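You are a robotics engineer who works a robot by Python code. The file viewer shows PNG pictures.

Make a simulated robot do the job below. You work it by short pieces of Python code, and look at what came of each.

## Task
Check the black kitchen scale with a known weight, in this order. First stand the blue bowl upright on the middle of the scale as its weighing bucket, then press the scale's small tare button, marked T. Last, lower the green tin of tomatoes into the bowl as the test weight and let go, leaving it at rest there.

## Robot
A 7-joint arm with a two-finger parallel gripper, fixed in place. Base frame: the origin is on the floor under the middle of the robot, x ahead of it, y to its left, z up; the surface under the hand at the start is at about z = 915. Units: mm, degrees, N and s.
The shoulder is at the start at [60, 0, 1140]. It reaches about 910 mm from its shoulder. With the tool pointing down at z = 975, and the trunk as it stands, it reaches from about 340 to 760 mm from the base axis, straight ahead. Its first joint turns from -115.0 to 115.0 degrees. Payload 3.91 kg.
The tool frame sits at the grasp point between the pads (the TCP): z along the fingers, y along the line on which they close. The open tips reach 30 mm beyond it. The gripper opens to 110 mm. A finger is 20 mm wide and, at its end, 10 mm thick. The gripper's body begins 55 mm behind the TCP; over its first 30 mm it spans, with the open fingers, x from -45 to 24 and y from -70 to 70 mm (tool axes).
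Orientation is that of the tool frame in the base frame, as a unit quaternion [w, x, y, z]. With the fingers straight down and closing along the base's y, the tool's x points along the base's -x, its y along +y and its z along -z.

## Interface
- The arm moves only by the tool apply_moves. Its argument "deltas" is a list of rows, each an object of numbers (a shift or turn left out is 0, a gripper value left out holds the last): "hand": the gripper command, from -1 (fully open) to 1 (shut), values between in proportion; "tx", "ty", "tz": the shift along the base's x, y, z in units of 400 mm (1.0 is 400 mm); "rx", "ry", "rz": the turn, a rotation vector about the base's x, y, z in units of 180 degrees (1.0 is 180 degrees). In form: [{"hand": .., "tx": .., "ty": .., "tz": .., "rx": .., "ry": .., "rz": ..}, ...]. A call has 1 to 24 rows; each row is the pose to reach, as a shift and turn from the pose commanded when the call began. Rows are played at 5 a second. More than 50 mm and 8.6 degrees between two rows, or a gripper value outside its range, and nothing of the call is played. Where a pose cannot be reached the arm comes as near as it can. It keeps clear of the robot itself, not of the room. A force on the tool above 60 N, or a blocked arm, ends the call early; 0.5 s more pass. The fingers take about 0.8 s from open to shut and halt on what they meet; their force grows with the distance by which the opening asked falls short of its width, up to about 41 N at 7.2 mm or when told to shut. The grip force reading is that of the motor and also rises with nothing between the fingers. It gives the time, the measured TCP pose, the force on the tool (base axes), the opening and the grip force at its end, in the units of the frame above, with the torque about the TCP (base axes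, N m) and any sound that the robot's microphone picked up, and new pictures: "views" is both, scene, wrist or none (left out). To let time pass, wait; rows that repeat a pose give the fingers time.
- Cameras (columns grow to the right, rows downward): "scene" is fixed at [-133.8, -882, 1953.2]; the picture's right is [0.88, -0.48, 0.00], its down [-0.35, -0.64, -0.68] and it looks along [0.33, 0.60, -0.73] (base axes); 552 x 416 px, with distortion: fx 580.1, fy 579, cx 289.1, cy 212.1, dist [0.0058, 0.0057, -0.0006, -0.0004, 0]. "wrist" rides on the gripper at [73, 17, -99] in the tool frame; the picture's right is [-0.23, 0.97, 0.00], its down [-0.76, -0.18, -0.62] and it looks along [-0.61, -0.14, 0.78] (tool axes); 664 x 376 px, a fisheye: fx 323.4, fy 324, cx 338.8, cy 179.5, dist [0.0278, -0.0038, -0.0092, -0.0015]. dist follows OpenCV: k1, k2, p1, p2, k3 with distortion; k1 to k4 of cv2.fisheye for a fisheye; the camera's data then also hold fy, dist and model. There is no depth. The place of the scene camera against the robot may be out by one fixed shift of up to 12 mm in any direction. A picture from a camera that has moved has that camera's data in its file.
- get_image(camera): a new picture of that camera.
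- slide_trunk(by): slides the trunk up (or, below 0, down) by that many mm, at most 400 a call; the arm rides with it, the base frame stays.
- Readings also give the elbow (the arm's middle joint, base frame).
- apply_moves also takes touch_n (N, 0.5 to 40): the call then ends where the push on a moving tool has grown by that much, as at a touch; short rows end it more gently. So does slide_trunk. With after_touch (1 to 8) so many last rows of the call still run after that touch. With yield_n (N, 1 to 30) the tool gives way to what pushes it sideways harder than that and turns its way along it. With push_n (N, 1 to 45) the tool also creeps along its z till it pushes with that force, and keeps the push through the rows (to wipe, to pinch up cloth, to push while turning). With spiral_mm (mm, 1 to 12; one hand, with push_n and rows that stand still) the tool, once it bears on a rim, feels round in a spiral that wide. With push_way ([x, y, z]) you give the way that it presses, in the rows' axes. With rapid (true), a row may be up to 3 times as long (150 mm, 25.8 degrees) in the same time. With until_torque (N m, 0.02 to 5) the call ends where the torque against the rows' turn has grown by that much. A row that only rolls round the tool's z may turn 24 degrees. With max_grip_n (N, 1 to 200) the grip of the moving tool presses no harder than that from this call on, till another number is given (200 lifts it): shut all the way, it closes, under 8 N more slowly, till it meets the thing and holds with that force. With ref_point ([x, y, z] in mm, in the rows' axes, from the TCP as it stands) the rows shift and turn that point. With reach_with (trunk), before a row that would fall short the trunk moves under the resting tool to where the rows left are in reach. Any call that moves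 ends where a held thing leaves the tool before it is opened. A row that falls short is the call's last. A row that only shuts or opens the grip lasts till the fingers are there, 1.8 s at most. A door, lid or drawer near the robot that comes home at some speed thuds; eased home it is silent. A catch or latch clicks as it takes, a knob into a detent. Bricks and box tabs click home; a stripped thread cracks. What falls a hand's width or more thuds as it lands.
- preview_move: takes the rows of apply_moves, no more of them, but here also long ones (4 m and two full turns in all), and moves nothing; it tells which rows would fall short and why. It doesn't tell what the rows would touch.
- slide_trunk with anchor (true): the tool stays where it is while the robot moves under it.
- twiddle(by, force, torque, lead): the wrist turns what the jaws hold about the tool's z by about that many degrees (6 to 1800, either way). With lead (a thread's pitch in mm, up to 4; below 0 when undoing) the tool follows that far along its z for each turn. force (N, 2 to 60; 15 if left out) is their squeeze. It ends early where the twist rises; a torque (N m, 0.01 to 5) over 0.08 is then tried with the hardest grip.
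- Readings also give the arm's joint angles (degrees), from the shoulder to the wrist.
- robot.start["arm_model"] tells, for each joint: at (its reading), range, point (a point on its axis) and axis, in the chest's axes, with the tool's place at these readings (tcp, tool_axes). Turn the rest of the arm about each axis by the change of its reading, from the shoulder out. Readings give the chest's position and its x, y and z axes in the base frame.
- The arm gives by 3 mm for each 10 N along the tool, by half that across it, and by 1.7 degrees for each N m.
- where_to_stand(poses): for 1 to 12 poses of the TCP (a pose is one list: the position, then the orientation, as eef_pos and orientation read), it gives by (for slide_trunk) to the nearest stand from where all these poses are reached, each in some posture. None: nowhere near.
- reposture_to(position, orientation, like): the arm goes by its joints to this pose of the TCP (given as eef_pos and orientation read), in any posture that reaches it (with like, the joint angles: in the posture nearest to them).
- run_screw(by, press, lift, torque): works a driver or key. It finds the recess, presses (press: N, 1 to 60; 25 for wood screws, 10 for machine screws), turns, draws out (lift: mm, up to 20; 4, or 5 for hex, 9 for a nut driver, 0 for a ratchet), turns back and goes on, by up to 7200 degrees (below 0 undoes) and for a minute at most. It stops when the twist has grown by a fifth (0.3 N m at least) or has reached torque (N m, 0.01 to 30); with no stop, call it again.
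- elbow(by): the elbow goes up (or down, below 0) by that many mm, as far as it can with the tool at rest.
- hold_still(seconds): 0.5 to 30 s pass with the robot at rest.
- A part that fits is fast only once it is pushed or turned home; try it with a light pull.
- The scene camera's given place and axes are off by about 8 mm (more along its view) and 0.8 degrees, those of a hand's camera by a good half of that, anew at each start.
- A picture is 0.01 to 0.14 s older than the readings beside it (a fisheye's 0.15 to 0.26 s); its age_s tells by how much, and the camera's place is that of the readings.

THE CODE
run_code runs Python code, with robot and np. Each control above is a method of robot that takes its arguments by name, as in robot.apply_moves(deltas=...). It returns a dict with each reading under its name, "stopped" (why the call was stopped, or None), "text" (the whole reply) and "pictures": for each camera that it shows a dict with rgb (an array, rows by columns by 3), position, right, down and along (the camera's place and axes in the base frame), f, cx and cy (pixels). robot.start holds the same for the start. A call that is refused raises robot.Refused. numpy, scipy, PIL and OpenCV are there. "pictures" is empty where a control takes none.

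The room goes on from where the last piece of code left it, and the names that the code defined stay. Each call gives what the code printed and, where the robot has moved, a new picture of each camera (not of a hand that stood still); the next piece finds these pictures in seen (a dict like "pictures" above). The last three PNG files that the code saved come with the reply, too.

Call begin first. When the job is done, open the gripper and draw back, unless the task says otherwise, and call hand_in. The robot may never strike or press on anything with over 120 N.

Request:
begin()

```text
The code runs in /workdir/runs/start0.
clock: 0.0
eef_pos: [448.2, -148.7, 1251.6]
orientation: [0.0, 0.0, 1.0, 0.0]
wrist_force: [-0.2, 0.0, -0.2]
ft_torque: [-0.02, 0.02, 0.0]
finger_gap: 110.0
grasp_force: 0.1
joint angles: [39.1, 11.0, 21.6, 97.4, -4.2, 72.4, -16.6]
elbow: [153.3, -59.2, 1513.9]
trunk travel left (down, up): [-725.0, 265.0]
chest position: [0.6, 1.6, 1139.6]
chest axes: [[1.0, -0.0002, -0.0001], [0.0002, 1.0, 0.0], [0.0001, 0.0, 1.0]]
at 0 s; pictures: scene, wrist
```

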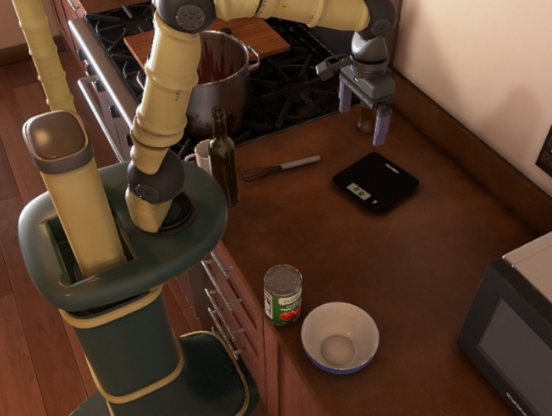

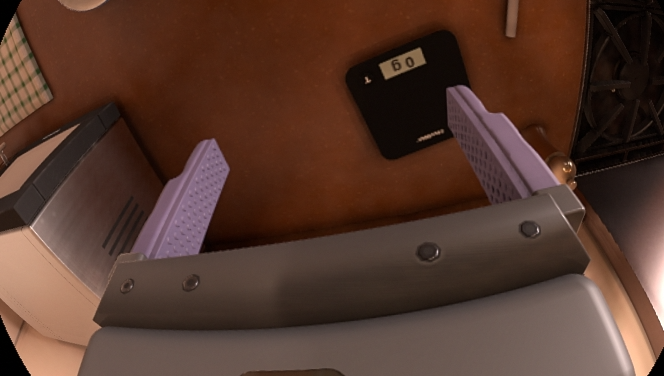

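```python
import cv2, json
from PIL import Image
print(robot.start.keys())
for k,v in robot.start.items():
    if k!='pictures': print(k, v)
for c,p in robot.start['pictures'].items():
    print(c,{k:v for k,v in p.items() if k!='rgb'})
def up(p,name,box=None,s=2):
    im=Image.fromarray(p['rgb'])
    if box: im=im.crop(box)
    im=im.resize((im.width*s,im.height*s),Image.BICUBIC); im.save(name)
up(robot.start['pictures']['scene'],'s.png',s=2)
up(robot.start['pictures']['wrist'],'w.png',s=2)
```

```text
dict_keys(['stopped', 'text', 'clock', 'eef_pos', 'orientation', 'wrist_force', 'ft_torque', 'finger_gap', 'grasp_force', 'joint angles', 'elbow', 'trunk travel left (down, up)', 'chest position', 'chest axes', 'pictures', 'arm_model'])
stopped None
text clock: 0.0
eef_pos: [448.2, -148.7, 1251.6]
orientation: [0.0, 0.0, 1.0, 0.0]
wrist_force: [-0.2, 0.0, -0.2]
ft_torque: [-0.02, 0.02, 0.0]
finger_gap: 110.0
grasp_force: 0.1
joint angles: [39.1, 11.0, 21.6, 97.4, -4.2, 72.4, -16.6]
elbow: [153.3, -59.2, 1513.9]
trunk travel left (down, up): [-725.0, 265.0]
chest position: [0.6, 1.6, 1139.6]
chest axes: [[1.0, -0.0002, -0.0001], [0.0002, 1.0, 0.0], [0.0001, 0.0, 1.0]]
clock 0.0
eef_pos [448.2, -148.7, 1251.6]
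orientation [0.0, 0.0, 1.0, 0.0]
wrist_force [-0.2, 0.0, -0.2]
ft_torque [-0.02, 0.02, 0.0]
finger_gap 110.0
grasp_force 0.1
joint angles [39.1, 11.0, 21.6, 97.4, -4.2, 72.4, -16.6]
elbow [153.3, -59.2, 1513.9]
trunk travel left (down, up) [-725.0, 265.0]
chest position [0.6, 1.6, 1139.6]
chest axes [[1.0, -0.0002, -0.0001], [0.0002, 1.0, 0.0], [0.0001, 0.0, 1.0]]
arm_model {'at': [39.13, 10.96, 21.63, 97.43, -4.21, 72.41, -16.58], 'range': [[-112.0, 112.0], [-18.0, 155.0], [-147.0, 147.0], [2.0, 147.0], [-164.0, 164.0], [-115.0, 115.0], [-172.0, 172.0]], 'point': [[59.8, 0.0, -99.8], [59.8, 0.0, 0.2], [77.0, -14.0, 114.7], [152.4, -57.5, 375.0], [253.5, -90.5, 380.6], [447.0, -148.2, 316.6], [447.0, -148.2, 246.6]], 'axis': [[0.0001, 0.0, -1.0], [0.6311, 0.7757, 0.0001], [0.1473, -0.12, 0.9818], [0.306, 0.9494, 0.0701], [0.9136, -0.2721, -0.3021], [0.2855, 0.9584, 0.0001], [0.0001, 0.0001, -1.0]], 'slides': [False, False, False, False, False, False, False], 'tcp': [447.0, -148.1, 111.6], 'tool_axes': [[-1.0, 0.0001, -0.0001], [0.0001, 1.0, 0.0001], [0.0001, 0.0001, -1.0]]}
scene {'position': array([-133.8, -882. , 1953.2]), 'right': array([ 0.8764, -0.4816,  0.    ]), 'down': array([-0.3513, -0.6394, -0.6839]), 'along': array([ 0.3293,  0.5994, -0.7296]), 'f': 580.1, 'cx': 289.1, 'cy': 212.1, 'fy': 579.0, 'dist': array([ 0.0058,  0.0057, -0.0006, -0.0004,  0.    ]), 'model': 'radial', 'age_s': 0.064}
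wrist {'position': array([ 373.5, -129.7, 1348.9]), 'right': array([ 2.265e-01,  9.740e-01, -9.000e-04]), 'down': array([ 0.762 , -0.1766,  0.6231]), 'along': array([ 0.6066, -0.1417, -0.7822]), 'f': 323.4, 'cx': 338.8, 'cy': 179.5, 'fy': 324.0, 'dist': array([ 0.0278, -0.0038, -0.0092, -0.0015]), 'model': 'fisheye', 'age_s': 0.203}
at 0 s; pictures: s.png, w.png
```

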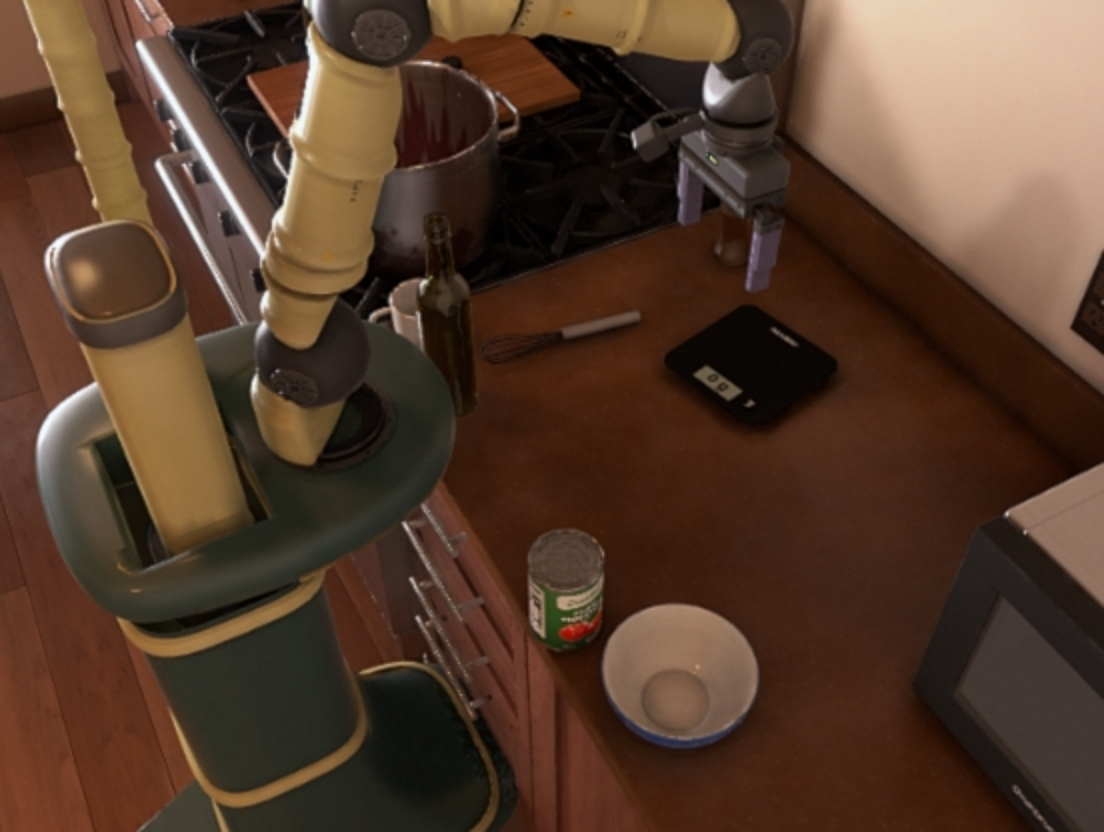

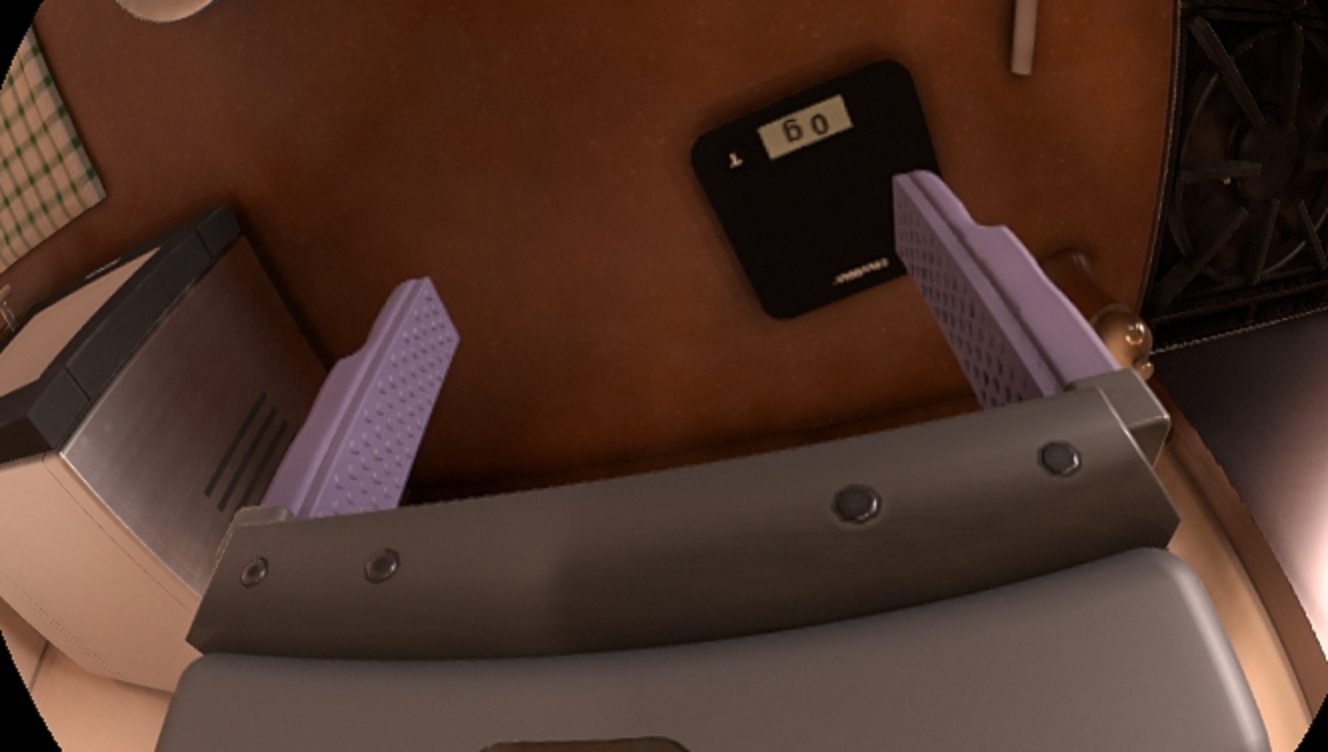

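```python
from scipy.spatial.transform import Rotation as Rot
def Kmat(p): return np.array([[p['f'],0,p['cx']],[0,p.get('fy',p['f']),p['cy']],[0,0,1.]])
def Rcam(p): return np.array([p['right'],p['down'],p['along']],float).T
def ray(p,uv):
    uv=np.array(uv,float).reshape(-1,1,2)
    if p['model']=='fisheye': n=cv2.fisheye.undistortPoints(uv,Kmat(p),np.array(p['dist'],float).reshape(4,1))
    else: n=cv2.undistortPoints(uv,Kmat(p),np.array(p['dist'],float))
    n=n.reshape(-1,2); d=np.c_[n,np.ones(len(n))]@Rcam(p).T
    return d/np.linalg.norm(d,axis=1,keepdims=True)
def onz(p,uv,z):
    d=ray(p,uv); o=np.array(p['position'],float)
    return o+d*((z-o[2])/d[:,2])[:,None]
def proj(p,X):
    X=np.array(X,float).reshape(-1,3); c=(X-np.array(p['position']))@Rcam(p)
    if p['model']=='fisheye':
        r=np.hypot(c[:,0],c[:,1]); th=np.arctan2(r,c[:,2]); k=p['dist']
        td=th*(1+k[0]*th**2+k[1]*th**4+k[2]*th**6+k[3]*th**8)
        s=td/np.maximum(r,1e-9)
        return np.c_[p['f']*c[:,0]*s+p['cx'],p['fy']*c[:,1]*s+p['cy']]
    uv,_=cv2.projectPoints(c,np.zeros(3),np.zeros(3),Kmat(p),np.array(p['dist'],float))
    return uv.reshape(-1,2)
def tri(ps,uvs):
    A=np.zeros((3,3));b=np.zeros(3);L=[]
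    for p,uv in zip(ps,uvs):
        d=ray(p,uv)[0];M=np.eye(3)-np.outer(d,d);A+=M;b+=M@np.array(p['position']);L.append((M,np.array(p['position'])))
    X=np.linalg.solve(A,b)
    return X,[round(float(np.linalg.norm(M@(X-o))),1) for M,o in L]
np.set_printoptions(precision=1,suppress=True)
S0=robot.start['pictures']['scene'];W0=robot.start['pictures']['wrist']
print('T',tri([S0,W0],[(374.5,202),(368,80)]))
print('disp',tri([S0,W0],[(358.5,191.5),(402.5,63.5)]))
print('logo',tri([S0,W0],[(392,168.5),(430,135.5)]))
print('scale corners',onz(S0,[(332,178),(374,151),(420,182),(381,213)],935))
print('scale corners',onz(W0,[(343,71),(452,26),(387,163)],935))
print('bowl rim',onz(S0,[(301,335),(379.5,338),(340,302),(340,371)],985))
print('bowl bottom',onz(S0,[(337.5,350)],920))
print('tin top',onz(S0,[(264,279),(302.5,279),(283,264),(283,295)],1025))
print('tin bottom',onz(S0,[(283,326)],915))
print('bottle',onz(S0,[(228,207)],915), 'microwave', onz(S0,[(458,343)],915), onz(W0,[(120,117)],915))
```

```text
T (array([ 525. , -125.6,  946.9]), [6.8, 6.8])
disp (array([511.3, -77.1, 946.3]), [7.0, 7.0])
logo (array([623.2, -54.6, 956.6]), [4.7, 4.7])
scale corners [[ 478.9    6.4  935. ]
 [ 632.2   41.6  935. ]
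 [ 666.1 -113.4  935. ]
 [ 517.8 -154.5  935. ]]
scale corners [[ 516.7 -157.6  935. ]
 [ 481.5   -5.3  935. ]
 [ 679.2 -122.8  935. ]]
bowl rim [[ 168.  -379.8  985. ]
 [ 295.5 -457.3  985. ]
 [ 273.6 -351.6  985. ]
 [ 193.2 -479.2  985. ]]
bowl bottom [[ 235.2 -411.   920. ]]
tin top [[ 154.1 -254.9 1025. ]
 [ 220.8 -291.6 1025. ]
 [ 204.9 -239.9 1025. ]
 [ 168.8 -306.7 1025. ]]
tin bottom [[ 167.7 -306.9  915. ]]
bottle [[210.7  58.9 915. ]] microwave [[ 459.1 -512.5  915. ]] [[ 491.1 -544.4  915. ]]
at 0 s; pictures: none, as the robot has not moved
```

```python
def q2R(q): return Rot.from_quat([q[1],q[2],q[3],q[0]])
def R2q(R): x,y,z,w=R.as_quat(); return [float(w),float(x),float(y),float(z)]
RD=q2R([0,0,1,0])
def Rz(a): return Rot.from_euler('z',a,degrees=True)
st={'pos':np.array(robot.start['eef_pos']),'R':q2R(robot.start['orientation']),'last':robot.start}
def mkrows(pos,R,step=35,astep=6,hand=None,p0=None,R0=None,hold=0):
    p0=st['pos'] if p0 is None else p0; R0=st['R'] if R0 is None else R0
    d=np.array(pos,float)-p0; rv=(R*R0.inv()).as_rotvec(degrees=True)
    n=max(1,int(np.ceil(max(np.linalg.norm(d)/step,np.linalg.norm(rv)/astep))))
    rows=[]
    for i in list(range(1,n+1))+[n]*hold:
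        f=i/n; r=dict(tx=d[0]*f/400,ty=d[1]*f/400,tz=d[2]*f/400,rx=rv[0]*f/180,ry=rv[1]*f/180,rz=rv[2]*f/180)
        r={k:float(v) for k,v in r.items()}
        if hand is not None: r['hand']=hand
        rows.append(r)
    return rows
def show(r):
    print('t',r['clock'],'pos',r['eef_pos'],'q',r['orientation'],'F',r['wrist_force'],'T',r['ft_torque'],'gap',r['finger_gap'],'gf',r['grasp_force'],'stop',r['stopped'])
def sync(r):
    st['pos']=np.array(r['eef_pos'],float); st['R']=q2R(r['orientation']); st['last']=r
def goto(pos,R=None,step=35,astep=6,hand=None,quiet=False,**kw):
    R=st['R'] if R is None else R
    pos=np.array(pos,float)
    while True:
        rows=mkrows(pos,R,step,astep,hand)
        part=rows[:24]; f=len(part)/len(rows)
        r=robot.apply_moves(deltas=part,**kw); st['last']=r
        pe=st['pos']+(pos-st['pos'])*f; Re=Rot.from_rotvec((R*st['R'].inv()).as_rotvec()*f)*st['R']
        err=np.linalg.norm(np.array(r['eef_pos'])-pe)
        if r['stopped'] or err>6:
            print('!! ',r['text']); sync(r); return r
        st['pos']=pe; st['R']=Re
        if f==1: break
    if not quiet: show(r)
    return r
def pic(c='wrist',wait=True):
    if wait: robot.hold_still(seconds=0.5)
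    r=robot.get_image(camera=c); return r['pictures'][c]
def prev(pos,R):
    print(robot.preview_move(deltas=mkrows(pos,R,step=80,astep=15))['text'])
prev([187,-273,990],RD)
prev([187,-273,990],Rz(-60)*RD)
prev([232,-417,990],Rz(-60)*RD)
r=goto([520,-70,1120],RD)
W1=pic(); up(W1,'w1.png')
print({k:v for k,v in W1.items() if k!='rgb'})
```

```text
every row is in reach
every row is in reach
every row is in reach
t 1.6 pos [517.4, -70.4, 1118.7] q [0.0, 0.0, 1.0, 0.0] F [-0.7, -0.4, -0.2] T [0.01, -0.02, 0.03] gap 110.0 gf 0.0 stop None
{'position': array([ 444.9,  -52.5, 1215.4]), 'right': array([0.2, 1. , 0. ]), 'down': array([ 0.8, -0.2,  0.6]), 'along': array([ 0.6, -0.1, -0.8]), 'f': 323.4, 'cx': 338.8, 'cy': 179.5, 'fy': 324.0, 'dist': array([ 0., -0., -0., -0.]), 'model': 'fisheye', 'age_s': 0.19}
at 2 s; pictures: scene, wrist, w1.png
```

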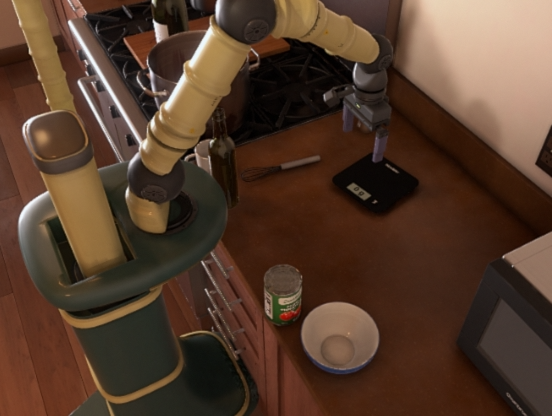

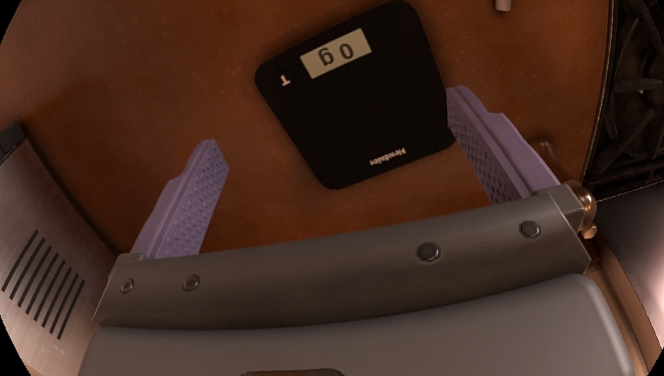

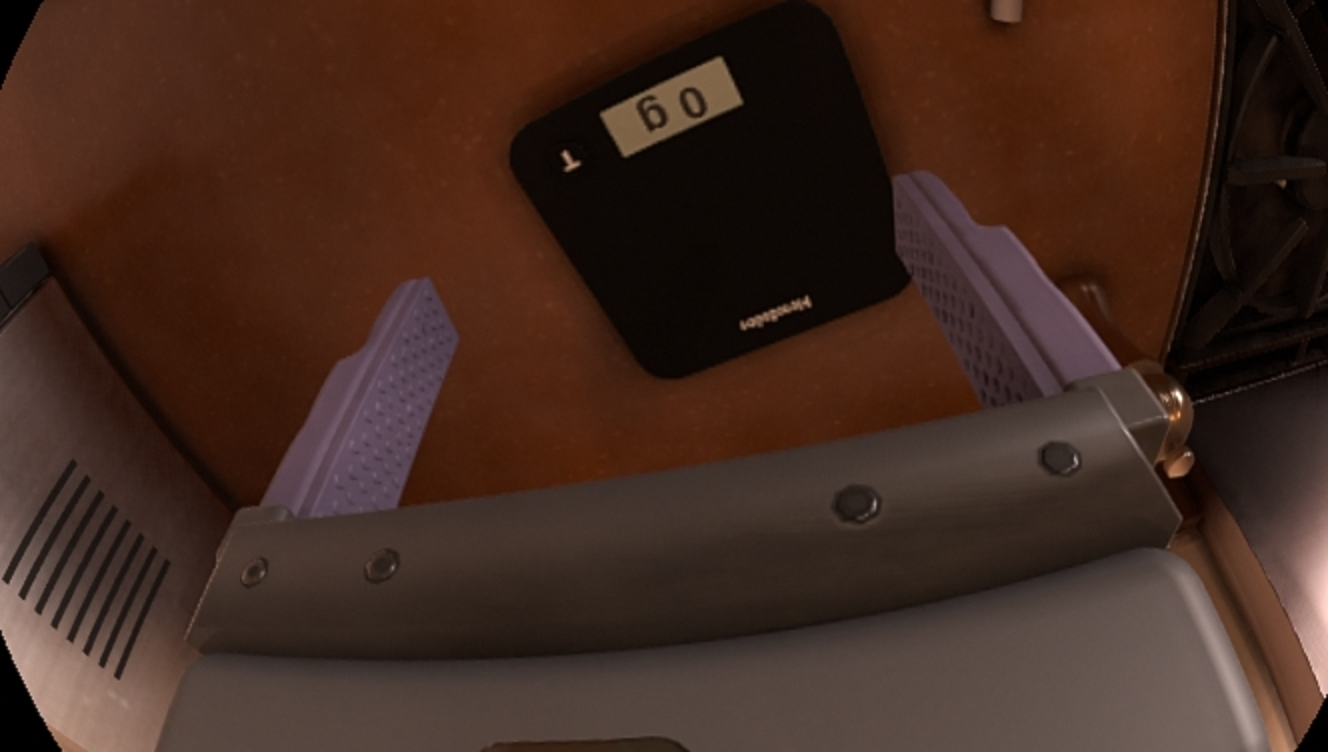

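```python
np.set_printoptions(precision=2,suppress=True)
show(robot.hold_still(seconds=0.5))
r=goto([500,-70,1020],RD)
W2=pic(); show(robot.hold_still(seconds=0.5))
def bright(p,name,box=None,s=2,g=0.55):
    a=(255*(p['rgb']/255.)**g).astype(np.uint8)
    up({'rgb':a},name,box,s)
bright(W2,'w2.png')
r=goto([510,-130,1030],Rz(40)*RD)
W3=pic(); bright(W3,'w3.png')
```

```text
t 2.7 pos [517.5, -70.5, 1118.8] q [0.0, 0.0, 1.0, 0.0] F [0.3, -0.3, 0.9] T [-0.02, -0.01, 0.0] gap 110.0 gf 0.1 stop None
t 3.7 pos [499.3, -70.5, 1020.8] q [0.0, 0.0, 1.0, 0.0] F [0.5, -0.4, 0.2] T [0.04, -0.02, -0.02] gap 110.0 gf 0.0 stop None
t 4.7 pos [499.4, -70.5, 1020.7] q [0.0, 0.0, 1.0, 0.0] F [0.1, -0.5, -0.1] T [0.03, -0.01, -0.01] gap 110.0 gf 0.1 stop None
t 6.4 pos [508.6, -131.1, 1029.7] q [-0.001, -0.343, 0.939, 0.001] F [-1.4, -0.4, -0.4] T [0.01, 0.03, -0.02] gap 110.0 gf 0.1 stop None
at 7 s; pictures: scene, wrist, w2.png, w3.png
```

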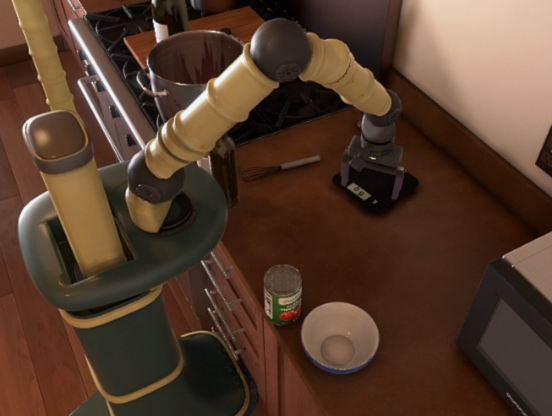

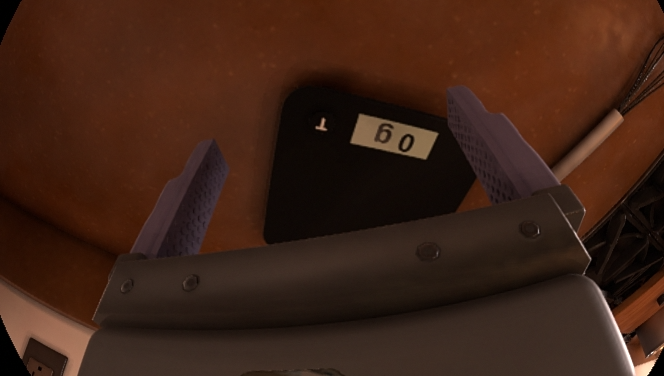

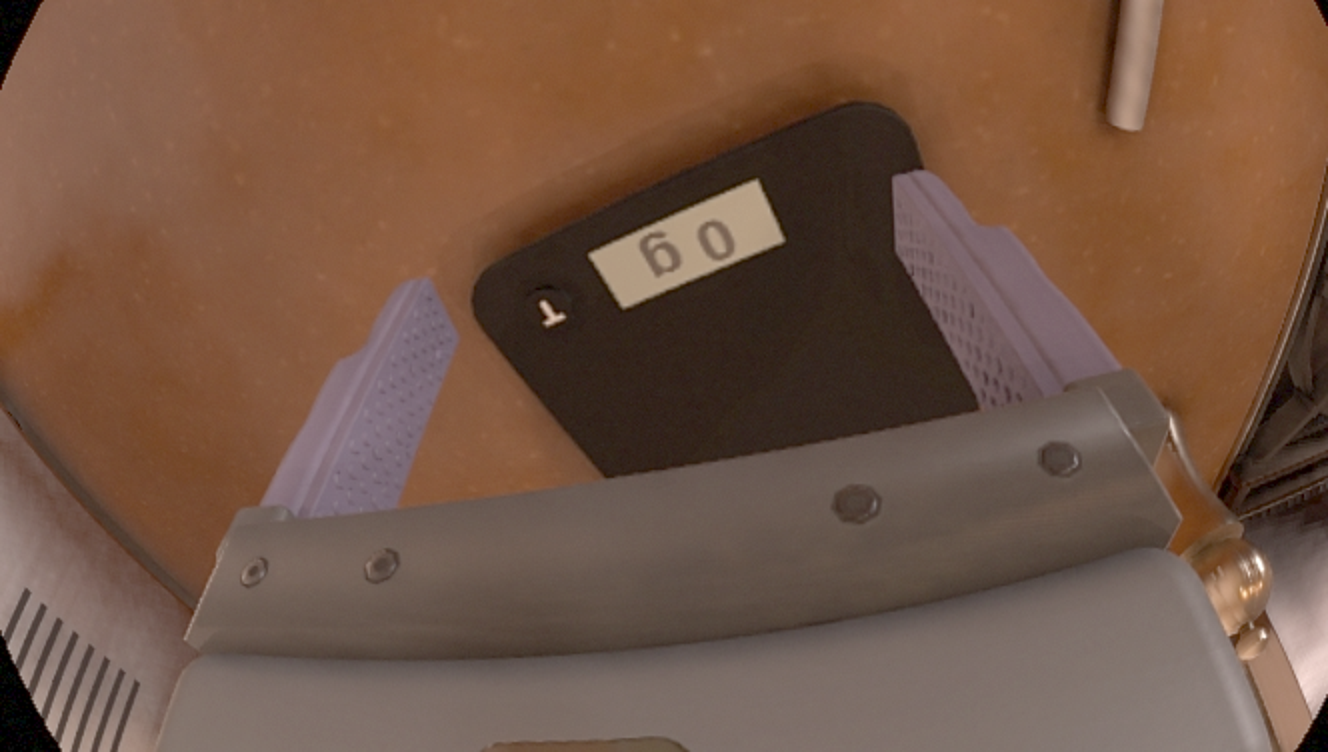

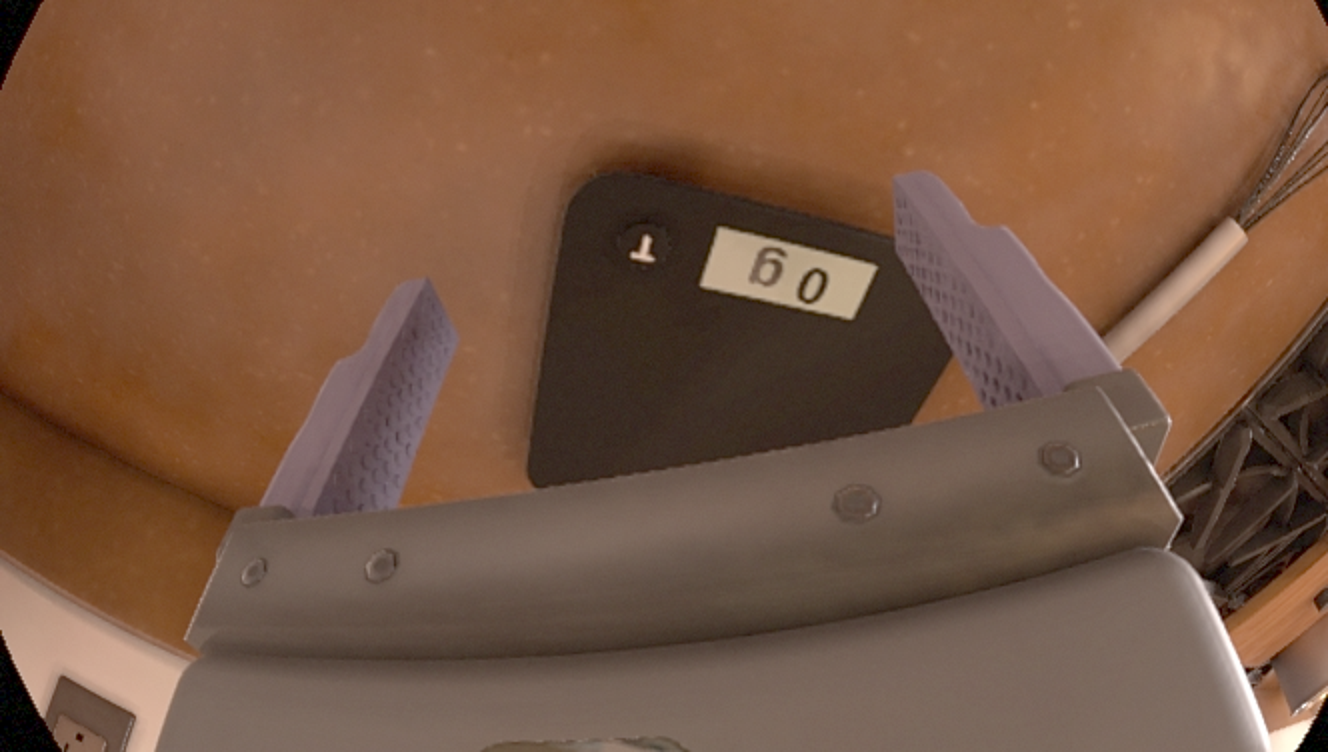

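```python
r=goto([540,-90,1080],Rz(-50)*RD)
W4=pic(); bright(W4,'w4.png')
print(r['elbow'],r['joint angles'])
def blob(p,uv,rad=9):
    a=p['rgb'].astype(float).mean(2); u,v=int(uv[0]),int(uv[1])
    w=a[v-rad:v+rad+1,u-rad:u+rad+1]; w=np.clip(w-(w.min()+0.3*(w.max()-w.min())),0,None)
    yy,xx=np.mgrid[v-rad:v+rad+1,u-rad:u+rad+1]
    return (w*xx).sum()/w.sum(),(w*yy).sum()/w.sum()
Ws=[W0,W1,W2,W3]; g=[(368,80),(285,80),(275,156),(321,124)]
uv=[blob(p,x,r_) for p,x,r_ in zip(Ws,g,[6,8,10,10])]
print(uv); X,e=tri(Ws,uv); print(X,e)
u4=blob(W4,proj(W4,X)[0],9); print(u4,proj(W4,X))
print(tri(Ws+[W4],uv+[u4]))
```

```text
t 10.5 pos [539.9, -89.5, 1079.8] q [-0.001, 0.421, 0.907, 0.0] F [0.8, 0.3, -0.1] T [0.0, -0.01, 0.01] gap 110.0 gf 0.1 stop None
[277.0, -59.3, 1456.7] [16.7, 30.2, 8.5, 100.5, -5.4, 49.8, 44.0]
[(np.float64(367.0595452266494), np.float64(79.73108797593417)), (np.float64(284.42629071713657), np.float64(80.392172009785)), (np.float64(274.98046603694957), np.float64(156.7318724822892)), (np.float64(321.47459529881354), np.float64(125.12577613926156))]
[ 538.66 -125.9   935.03] [3.8, 1.1, 1.4, 3.4]
(np.float64(314.17009056021953), np.float64(91.32605067644842)) [[316.22  98.61]]
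(array([ 537.8 , -125.01,  934.74]), [4.1, 0.3, 1.2, 4.2, 4.9])
at 11 s; pictures: scene, wrist, w4.png
```

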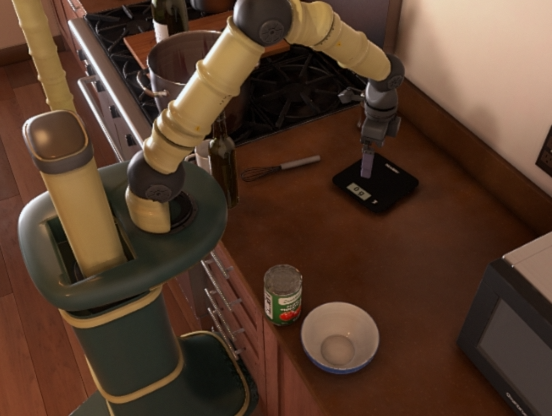

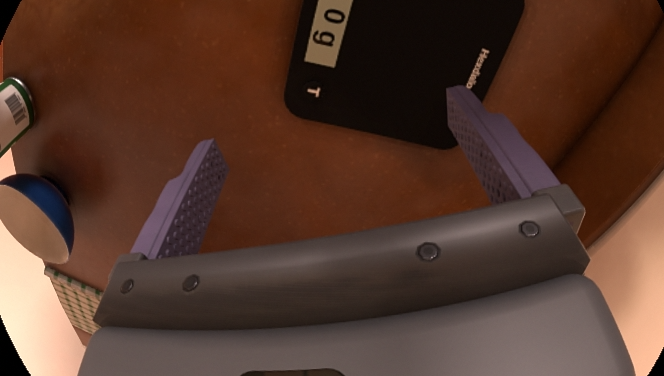

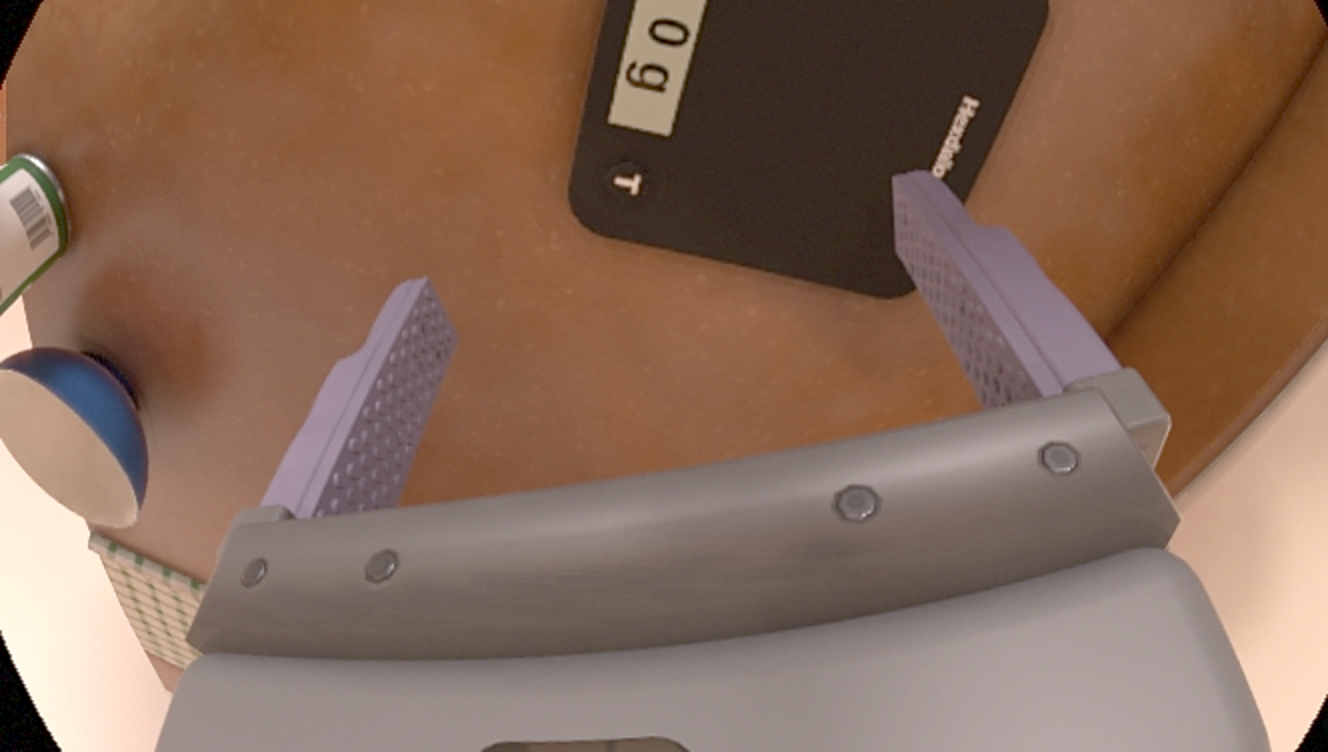

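```python
from scipy.optimize import least_squares
def refine(p,pts,win=3):
    gr=cv2.cvtColor(p['rgb'],cv2.COLOR_RGB2GRAY)
    c=np.array(pts,np.float32).reshape(-1,1,2)
    return cv2.cornerSubPix(gr,c,(win,win),(-1,-1),(3,40,0.001)).reshape(-1,2)
# corners: A front/T side, B front/far from T, C back/far from T, D back/T side
obs=[]
Ws=[W0,W1,W2,W3,W4]
cs=[[(379,64),(420,47.5),(426,63),(385,79.5)],
    [(300,56),(361,28),(371.5,52),(311,78.5)],
    [(294,126),(379,89.5),(392,121),(311.5,154)],
    [(358,113),(439,132.5),(426.5,159.5),(349.5,143.5)],
    [(304,61.5),None,None,(335,67.5)]]
for i,(p,c) in enumerate(zip(Ws,cs)):
    for j,x in enumerate(c):
        if x is not None:
            y=refine(p,[x])[0]; obs.append((i,j,y)); 
for i,x in enumerate(uv+[u4]): obs.append((i,4,np.array(x)))
def corr(p,d):
    q=dict(p); Rc=Rcam(p); R2=Rc@Rot.from_rotvec(d[:3],degrees=True).as_matrix()
    q['position']=np.array(p['position'])+Rc@d[3:6]; q['right'],q['down'],q['along']=R2.T
    return q
X0=np.array([tri([Ws[i] for i,j,_ in obs if j==k],[x for i,j,x in obs if j==k])[0] for k in range(5)])
print(X0)
def res(v):
    d=v[:6];X=v[6:].reshape(-1,3);Q=[corr(p,d) for p in Ws]
    e=[(proj(Q[i],X[j])[0]-x)/0.6 for i,j,x in obs]
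    return np.r_[np.ravel(e),d[:3]/0.5,d[3:]/4]
s=least_squares(res,np.r_[np.zeros(6),X0.ravel()])
print(s.x[:6]); print(s.x[6:].reshape(-1,3)); print(np.abs(s.fun[:-6]).max()*.6, np.sqrt((s.fun[:-6]**2).mean())*.6)
print(np.sqrt(np.diag(np.linalg.inv(s.jac.T@s.jac))))
DC=s.x[:6]
```

```text
[[ 520.   -105.89  931.54]
 [ 507.59  -48.48  931.25]
 [ 530.8   -43.25  931.42]
 [ 543.12 -100.57  931.83]
 [ 537.8  -125.01  934.74]]
[-0.42  1.05  0.32  1.45 -0.44 -0.69]
[[ 522.87 -100.02  932.31]
 [ 509.23  -41.6   932.73]
 [ 532.77  -36.17  932.45]
 [ 546.05  -94.56  932.66]
 [ 540.9  -119.12  935.18]]
0.6653890842910641 0.252449923934328
[0.12 0.15 0.2  0.62 2.59 3.19 0.38 0.35 4.15 0.6  0.49 4.15 0.65 0.5
 4.16 0.42 0.34 4.15 0.4  0.33 4.15]
at 11 s; pictures: none, as the robot has not moved
```

```python
r=robot.hold_still(seconds=0.5); P=np.array(r['eef_pos']); Rt=q2R(r['orientation'])
tips=np.array([[sx*10,sy*55,30] for sx in(1,-1) for sy in (1,-1)]+[[sx*10,sy*65,30] for sx in(1,-1) for sy in (1,-1)],float)
Xw=P+Rt.apply(tips)
print(proj(W4,Xw)); print(proj(corr(W4,DC),Xw))
im=cv2.resize(W4['rgb'],None,fx=4,fy=4,interpolation=cv2.INTER_CUBIC)
for q,col in((W4,(255,0,0)),(corr(W4,DC),(0,255,0))):
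    for u in proj(q,Xw): cv2.circle(im,(int((u[0]+.5)*4),int((u[1]+.5)*4)),3,col,-1)
Image.fromarray(np.hstack([im[480:800,720:1040],im[280:600,1700:2020]])).resize((1280,640)).save('tips.png')
def ortho(p,x0,x1,y0,y1,z,s=3):
    xs=np.arange(x1,x0,-1/s); ys=np.arange(y1,y0,-1/s)
    XX,YY=np.meshgrid(xs,ys,indexing='ij')
    u=proj(p,np.c_[XX.ravel(),YY.ravel(),np.full(XX.size,z)]).reshape(len(xs),len(ys),2).astype(np.float32)
    im=cv2.remap(p['rgb'],u[...,0],u[...,1],cv2.INTER_CUBIC)
    im=(255*(im/255.)**0.6).astype(np.uint8)
    for x in range(int(np.ceil(x0/50)*50),int(x1),50):
        v=int((x1-x)*s); cv2.line(im,(0,v),(12,v),(255,255,0),1); cv2.putText(im,str(x),(14,v+4),0,0.4,(255,255,0))
    for y in range(int(np.ceil(y0/50)*50),int(y1),50):
        v=int((y1-y)*s); cv2.line(im,(v,0),(v,12),(255,255,0),1); cv2.putText(im,str(y),(v-12,24),0,0.4,(255,255,0))
    return im
Image.fromarray(np.hstack([ortho(corr(p,DC),460,720,-180,80,932.5,2.5) for p in (W1,W4)])).save('o.png')
```

```text
[[452.85  95.69]
 [221.44 143.57]
 [454.44 133.73]
 [237.41 175.37]
 [473.81  92.38]
 [204.31 147.95]
 [474.04 130.32]
 [220.88 178.84]]
[[443.1   94.16]
 [212.98 143.04]
 [445.01 131.97]
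 [229.2  174.56]
 [464.1   90.76]
 [196.03 147.5 ]
 [464.62 128.49]
 [212.83 178.12]]
at 11 s; pictures: scene, wrist, tips.png, o.png
```

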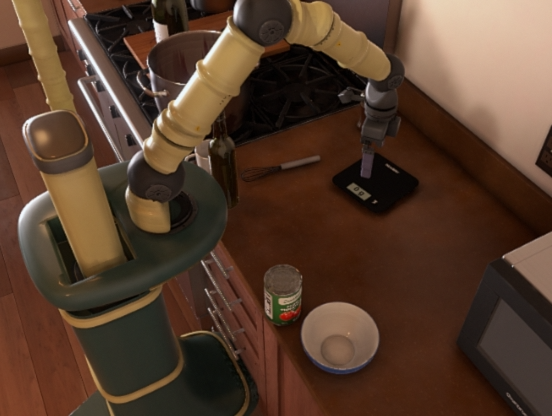

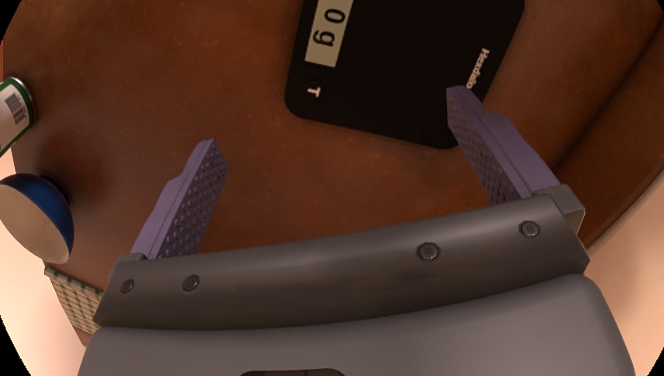

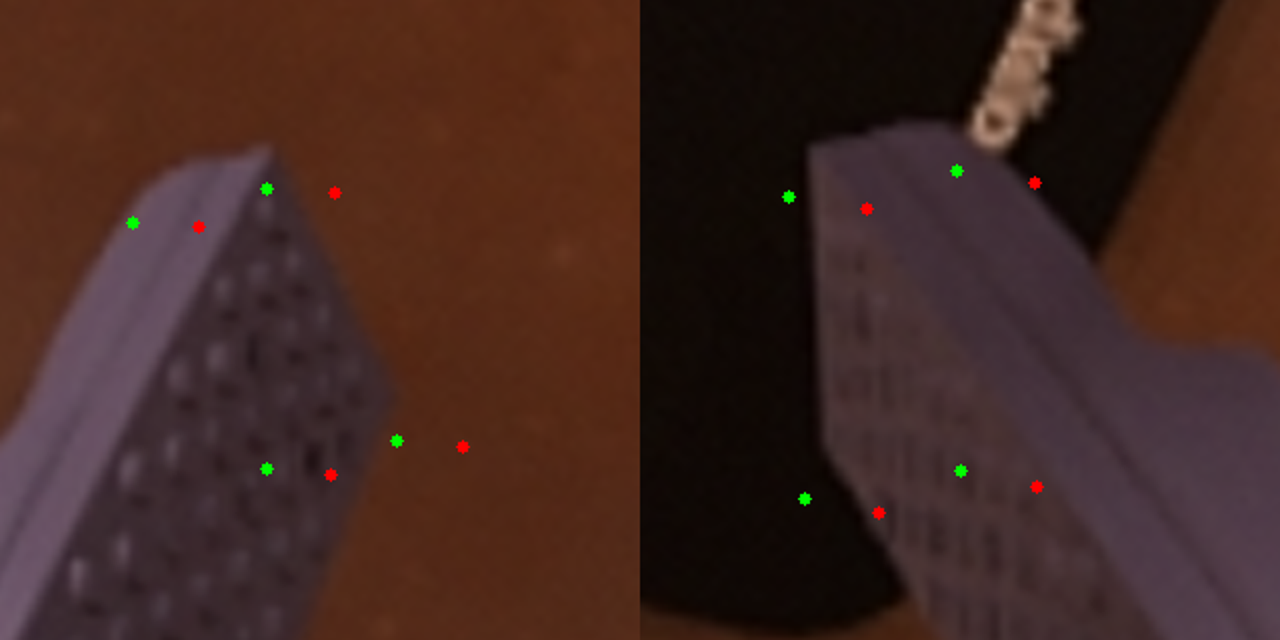

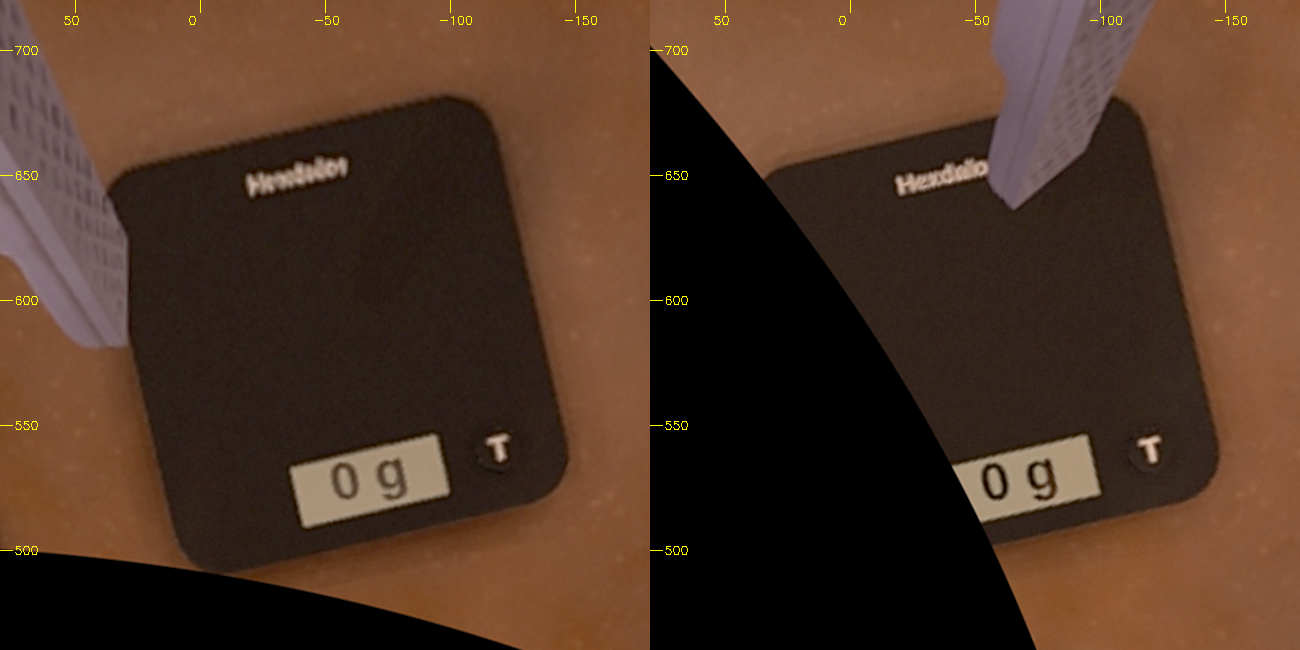

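```python
tipuv=np.array([(445.5,88),(213.3,137.6),(447.5,124.5),(229.3,169.1)]); Xtip=Xw[:4].copy()
def res2(v):
    return np.r_[res(v),((proj(corr(W4,v[:6]),Xtip)-tipuv)/1.5).ravel()]
s=least_squares(res2,s.x); DC=s.x[:6]; print(DC); print(s.x[6:].reshape(-1,3)); print(s.fun[-8:]*1.5, np.sqrt((s.fun[:-14]**2).mean())*.6)
SP=s.x[6:].reshape(-1,3)
def wp():
    return corr(pic(),DC)
goto([480,-150,1180],Rz(-50)*RD)
r=goto([250,-310,1180],Rz(-80)*RD); print(r['joint angles'],r['elbow'])
B1=wp(); bright(B1,'b1.png',g=0.7)
```

```text
[-0.23  1.08  0.45  0.84  2.66 -0.71]
[[ 523.32 -100.32  936.53]
 [ 510.2   -42.34  936.34]
 [ 533.57  -36.96  935.92]
 [ 546.24  -94.98  936.79]
 [ 541.13 -119.23  939.28]]
[-1.97  0.35  0.69  0.36 -1.89  1.88  0.77  0.72] 0.34879924324659156
t 12.7 pos [477.2, -148.8, 1182.3] q [0.0, 0.422, 0.907, 0.001] F [-0.3, -0.2, 0.6] T [-0.01, 0.04, -0.01] gap 110.0 gf 0.1 stop None
t 15.0 pos [248.4, -309.1, 1178.9] q [0.002, 0.643, 0.766, 0.003] F [0.0, -0.1, 0.2] T [0.01, 0.02, 0.0] gap 110.0 gf 0.1 stop None
[48.5, 6.5, -11.2, 116.8, 1.9, 56.8, 19.4] [111.5, -64.8, 1520.6]
at 15 s; pictures: scene, wrist, b1.png
```

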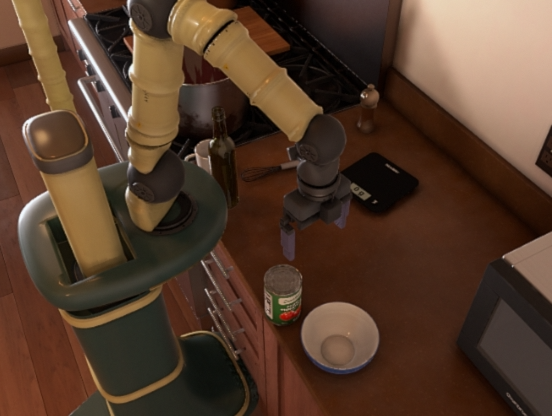

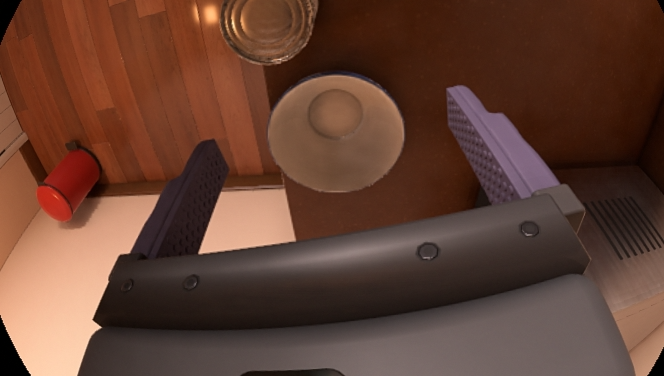

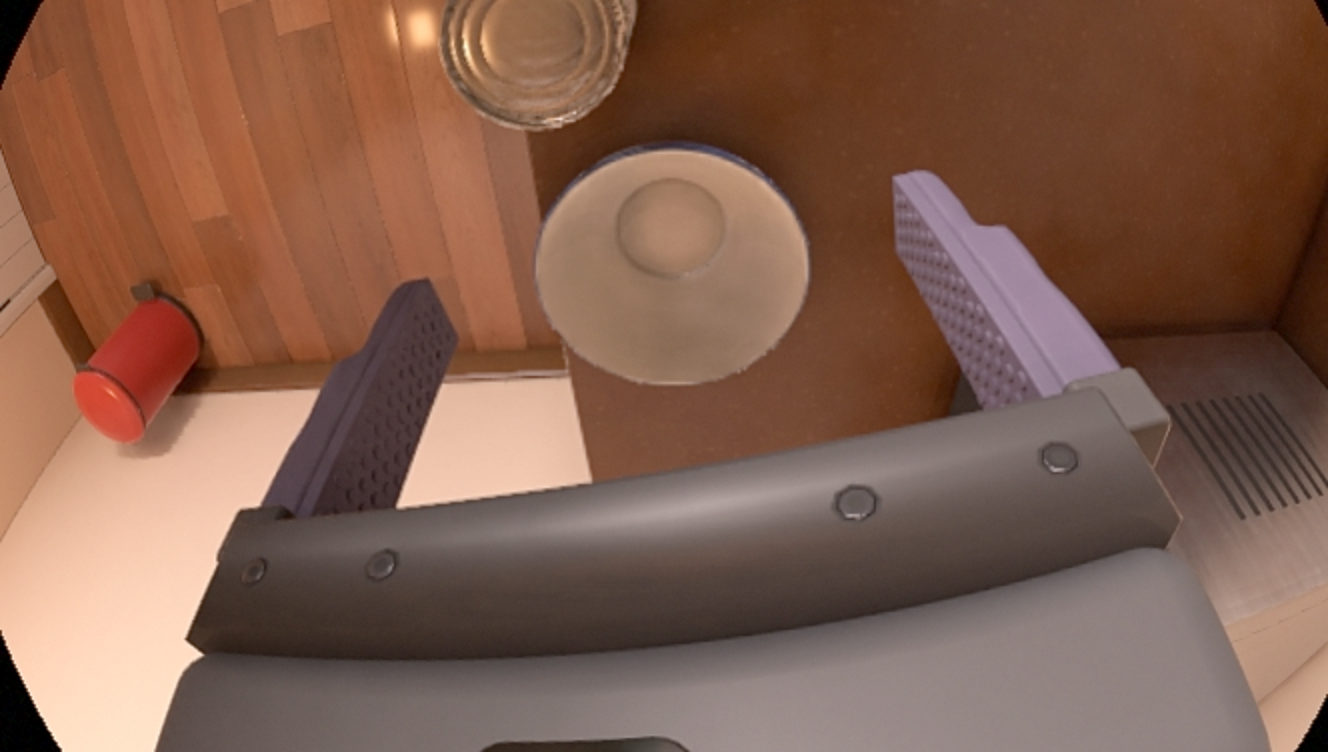

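```python
r=goto([320,-290,1150],Rz(-135)*RD); print(r['joint angles'],r['elbow'])
B2=wp(); bright(B2,'b2.png',g=0.7)
r=goto([350,-310,1020],Rz(-140)*RD); print(r['joint angles'],r['elbow'])
B3=wp(); bright(B3,'b3.png',g=0.7)
```

```text
t 17.9 pos [319.0, -290.3, 1149.6] q [-0.002, 0.924, 0.382, -0.003] F [-0.4, -0.2, 0.3] T [0.0, -0.02, 0.02] gap 110.0 gf 0.0 stop None
[35.7, 12.4, -14.4, 114.9, 3.7, 53.4, 83.0] [149.3, -77.6, 1514.7]
t 19.7 pos [347.9, -308.0, 1018.5] q [0.0, 0.94, 0.343, 0.002] F [-1.0, -0.7, -0.5] T [-0.01, 0.0, -0.02] gap 110.0 gf 0.0 stop None
[38.6, 29.1, -10.5, 117.9, 9.5, 33.6, 84.1] [227.9, -142.0, 1461.0]
at 20 s; pictures: scene, wrist, b2.png, b3.png
```

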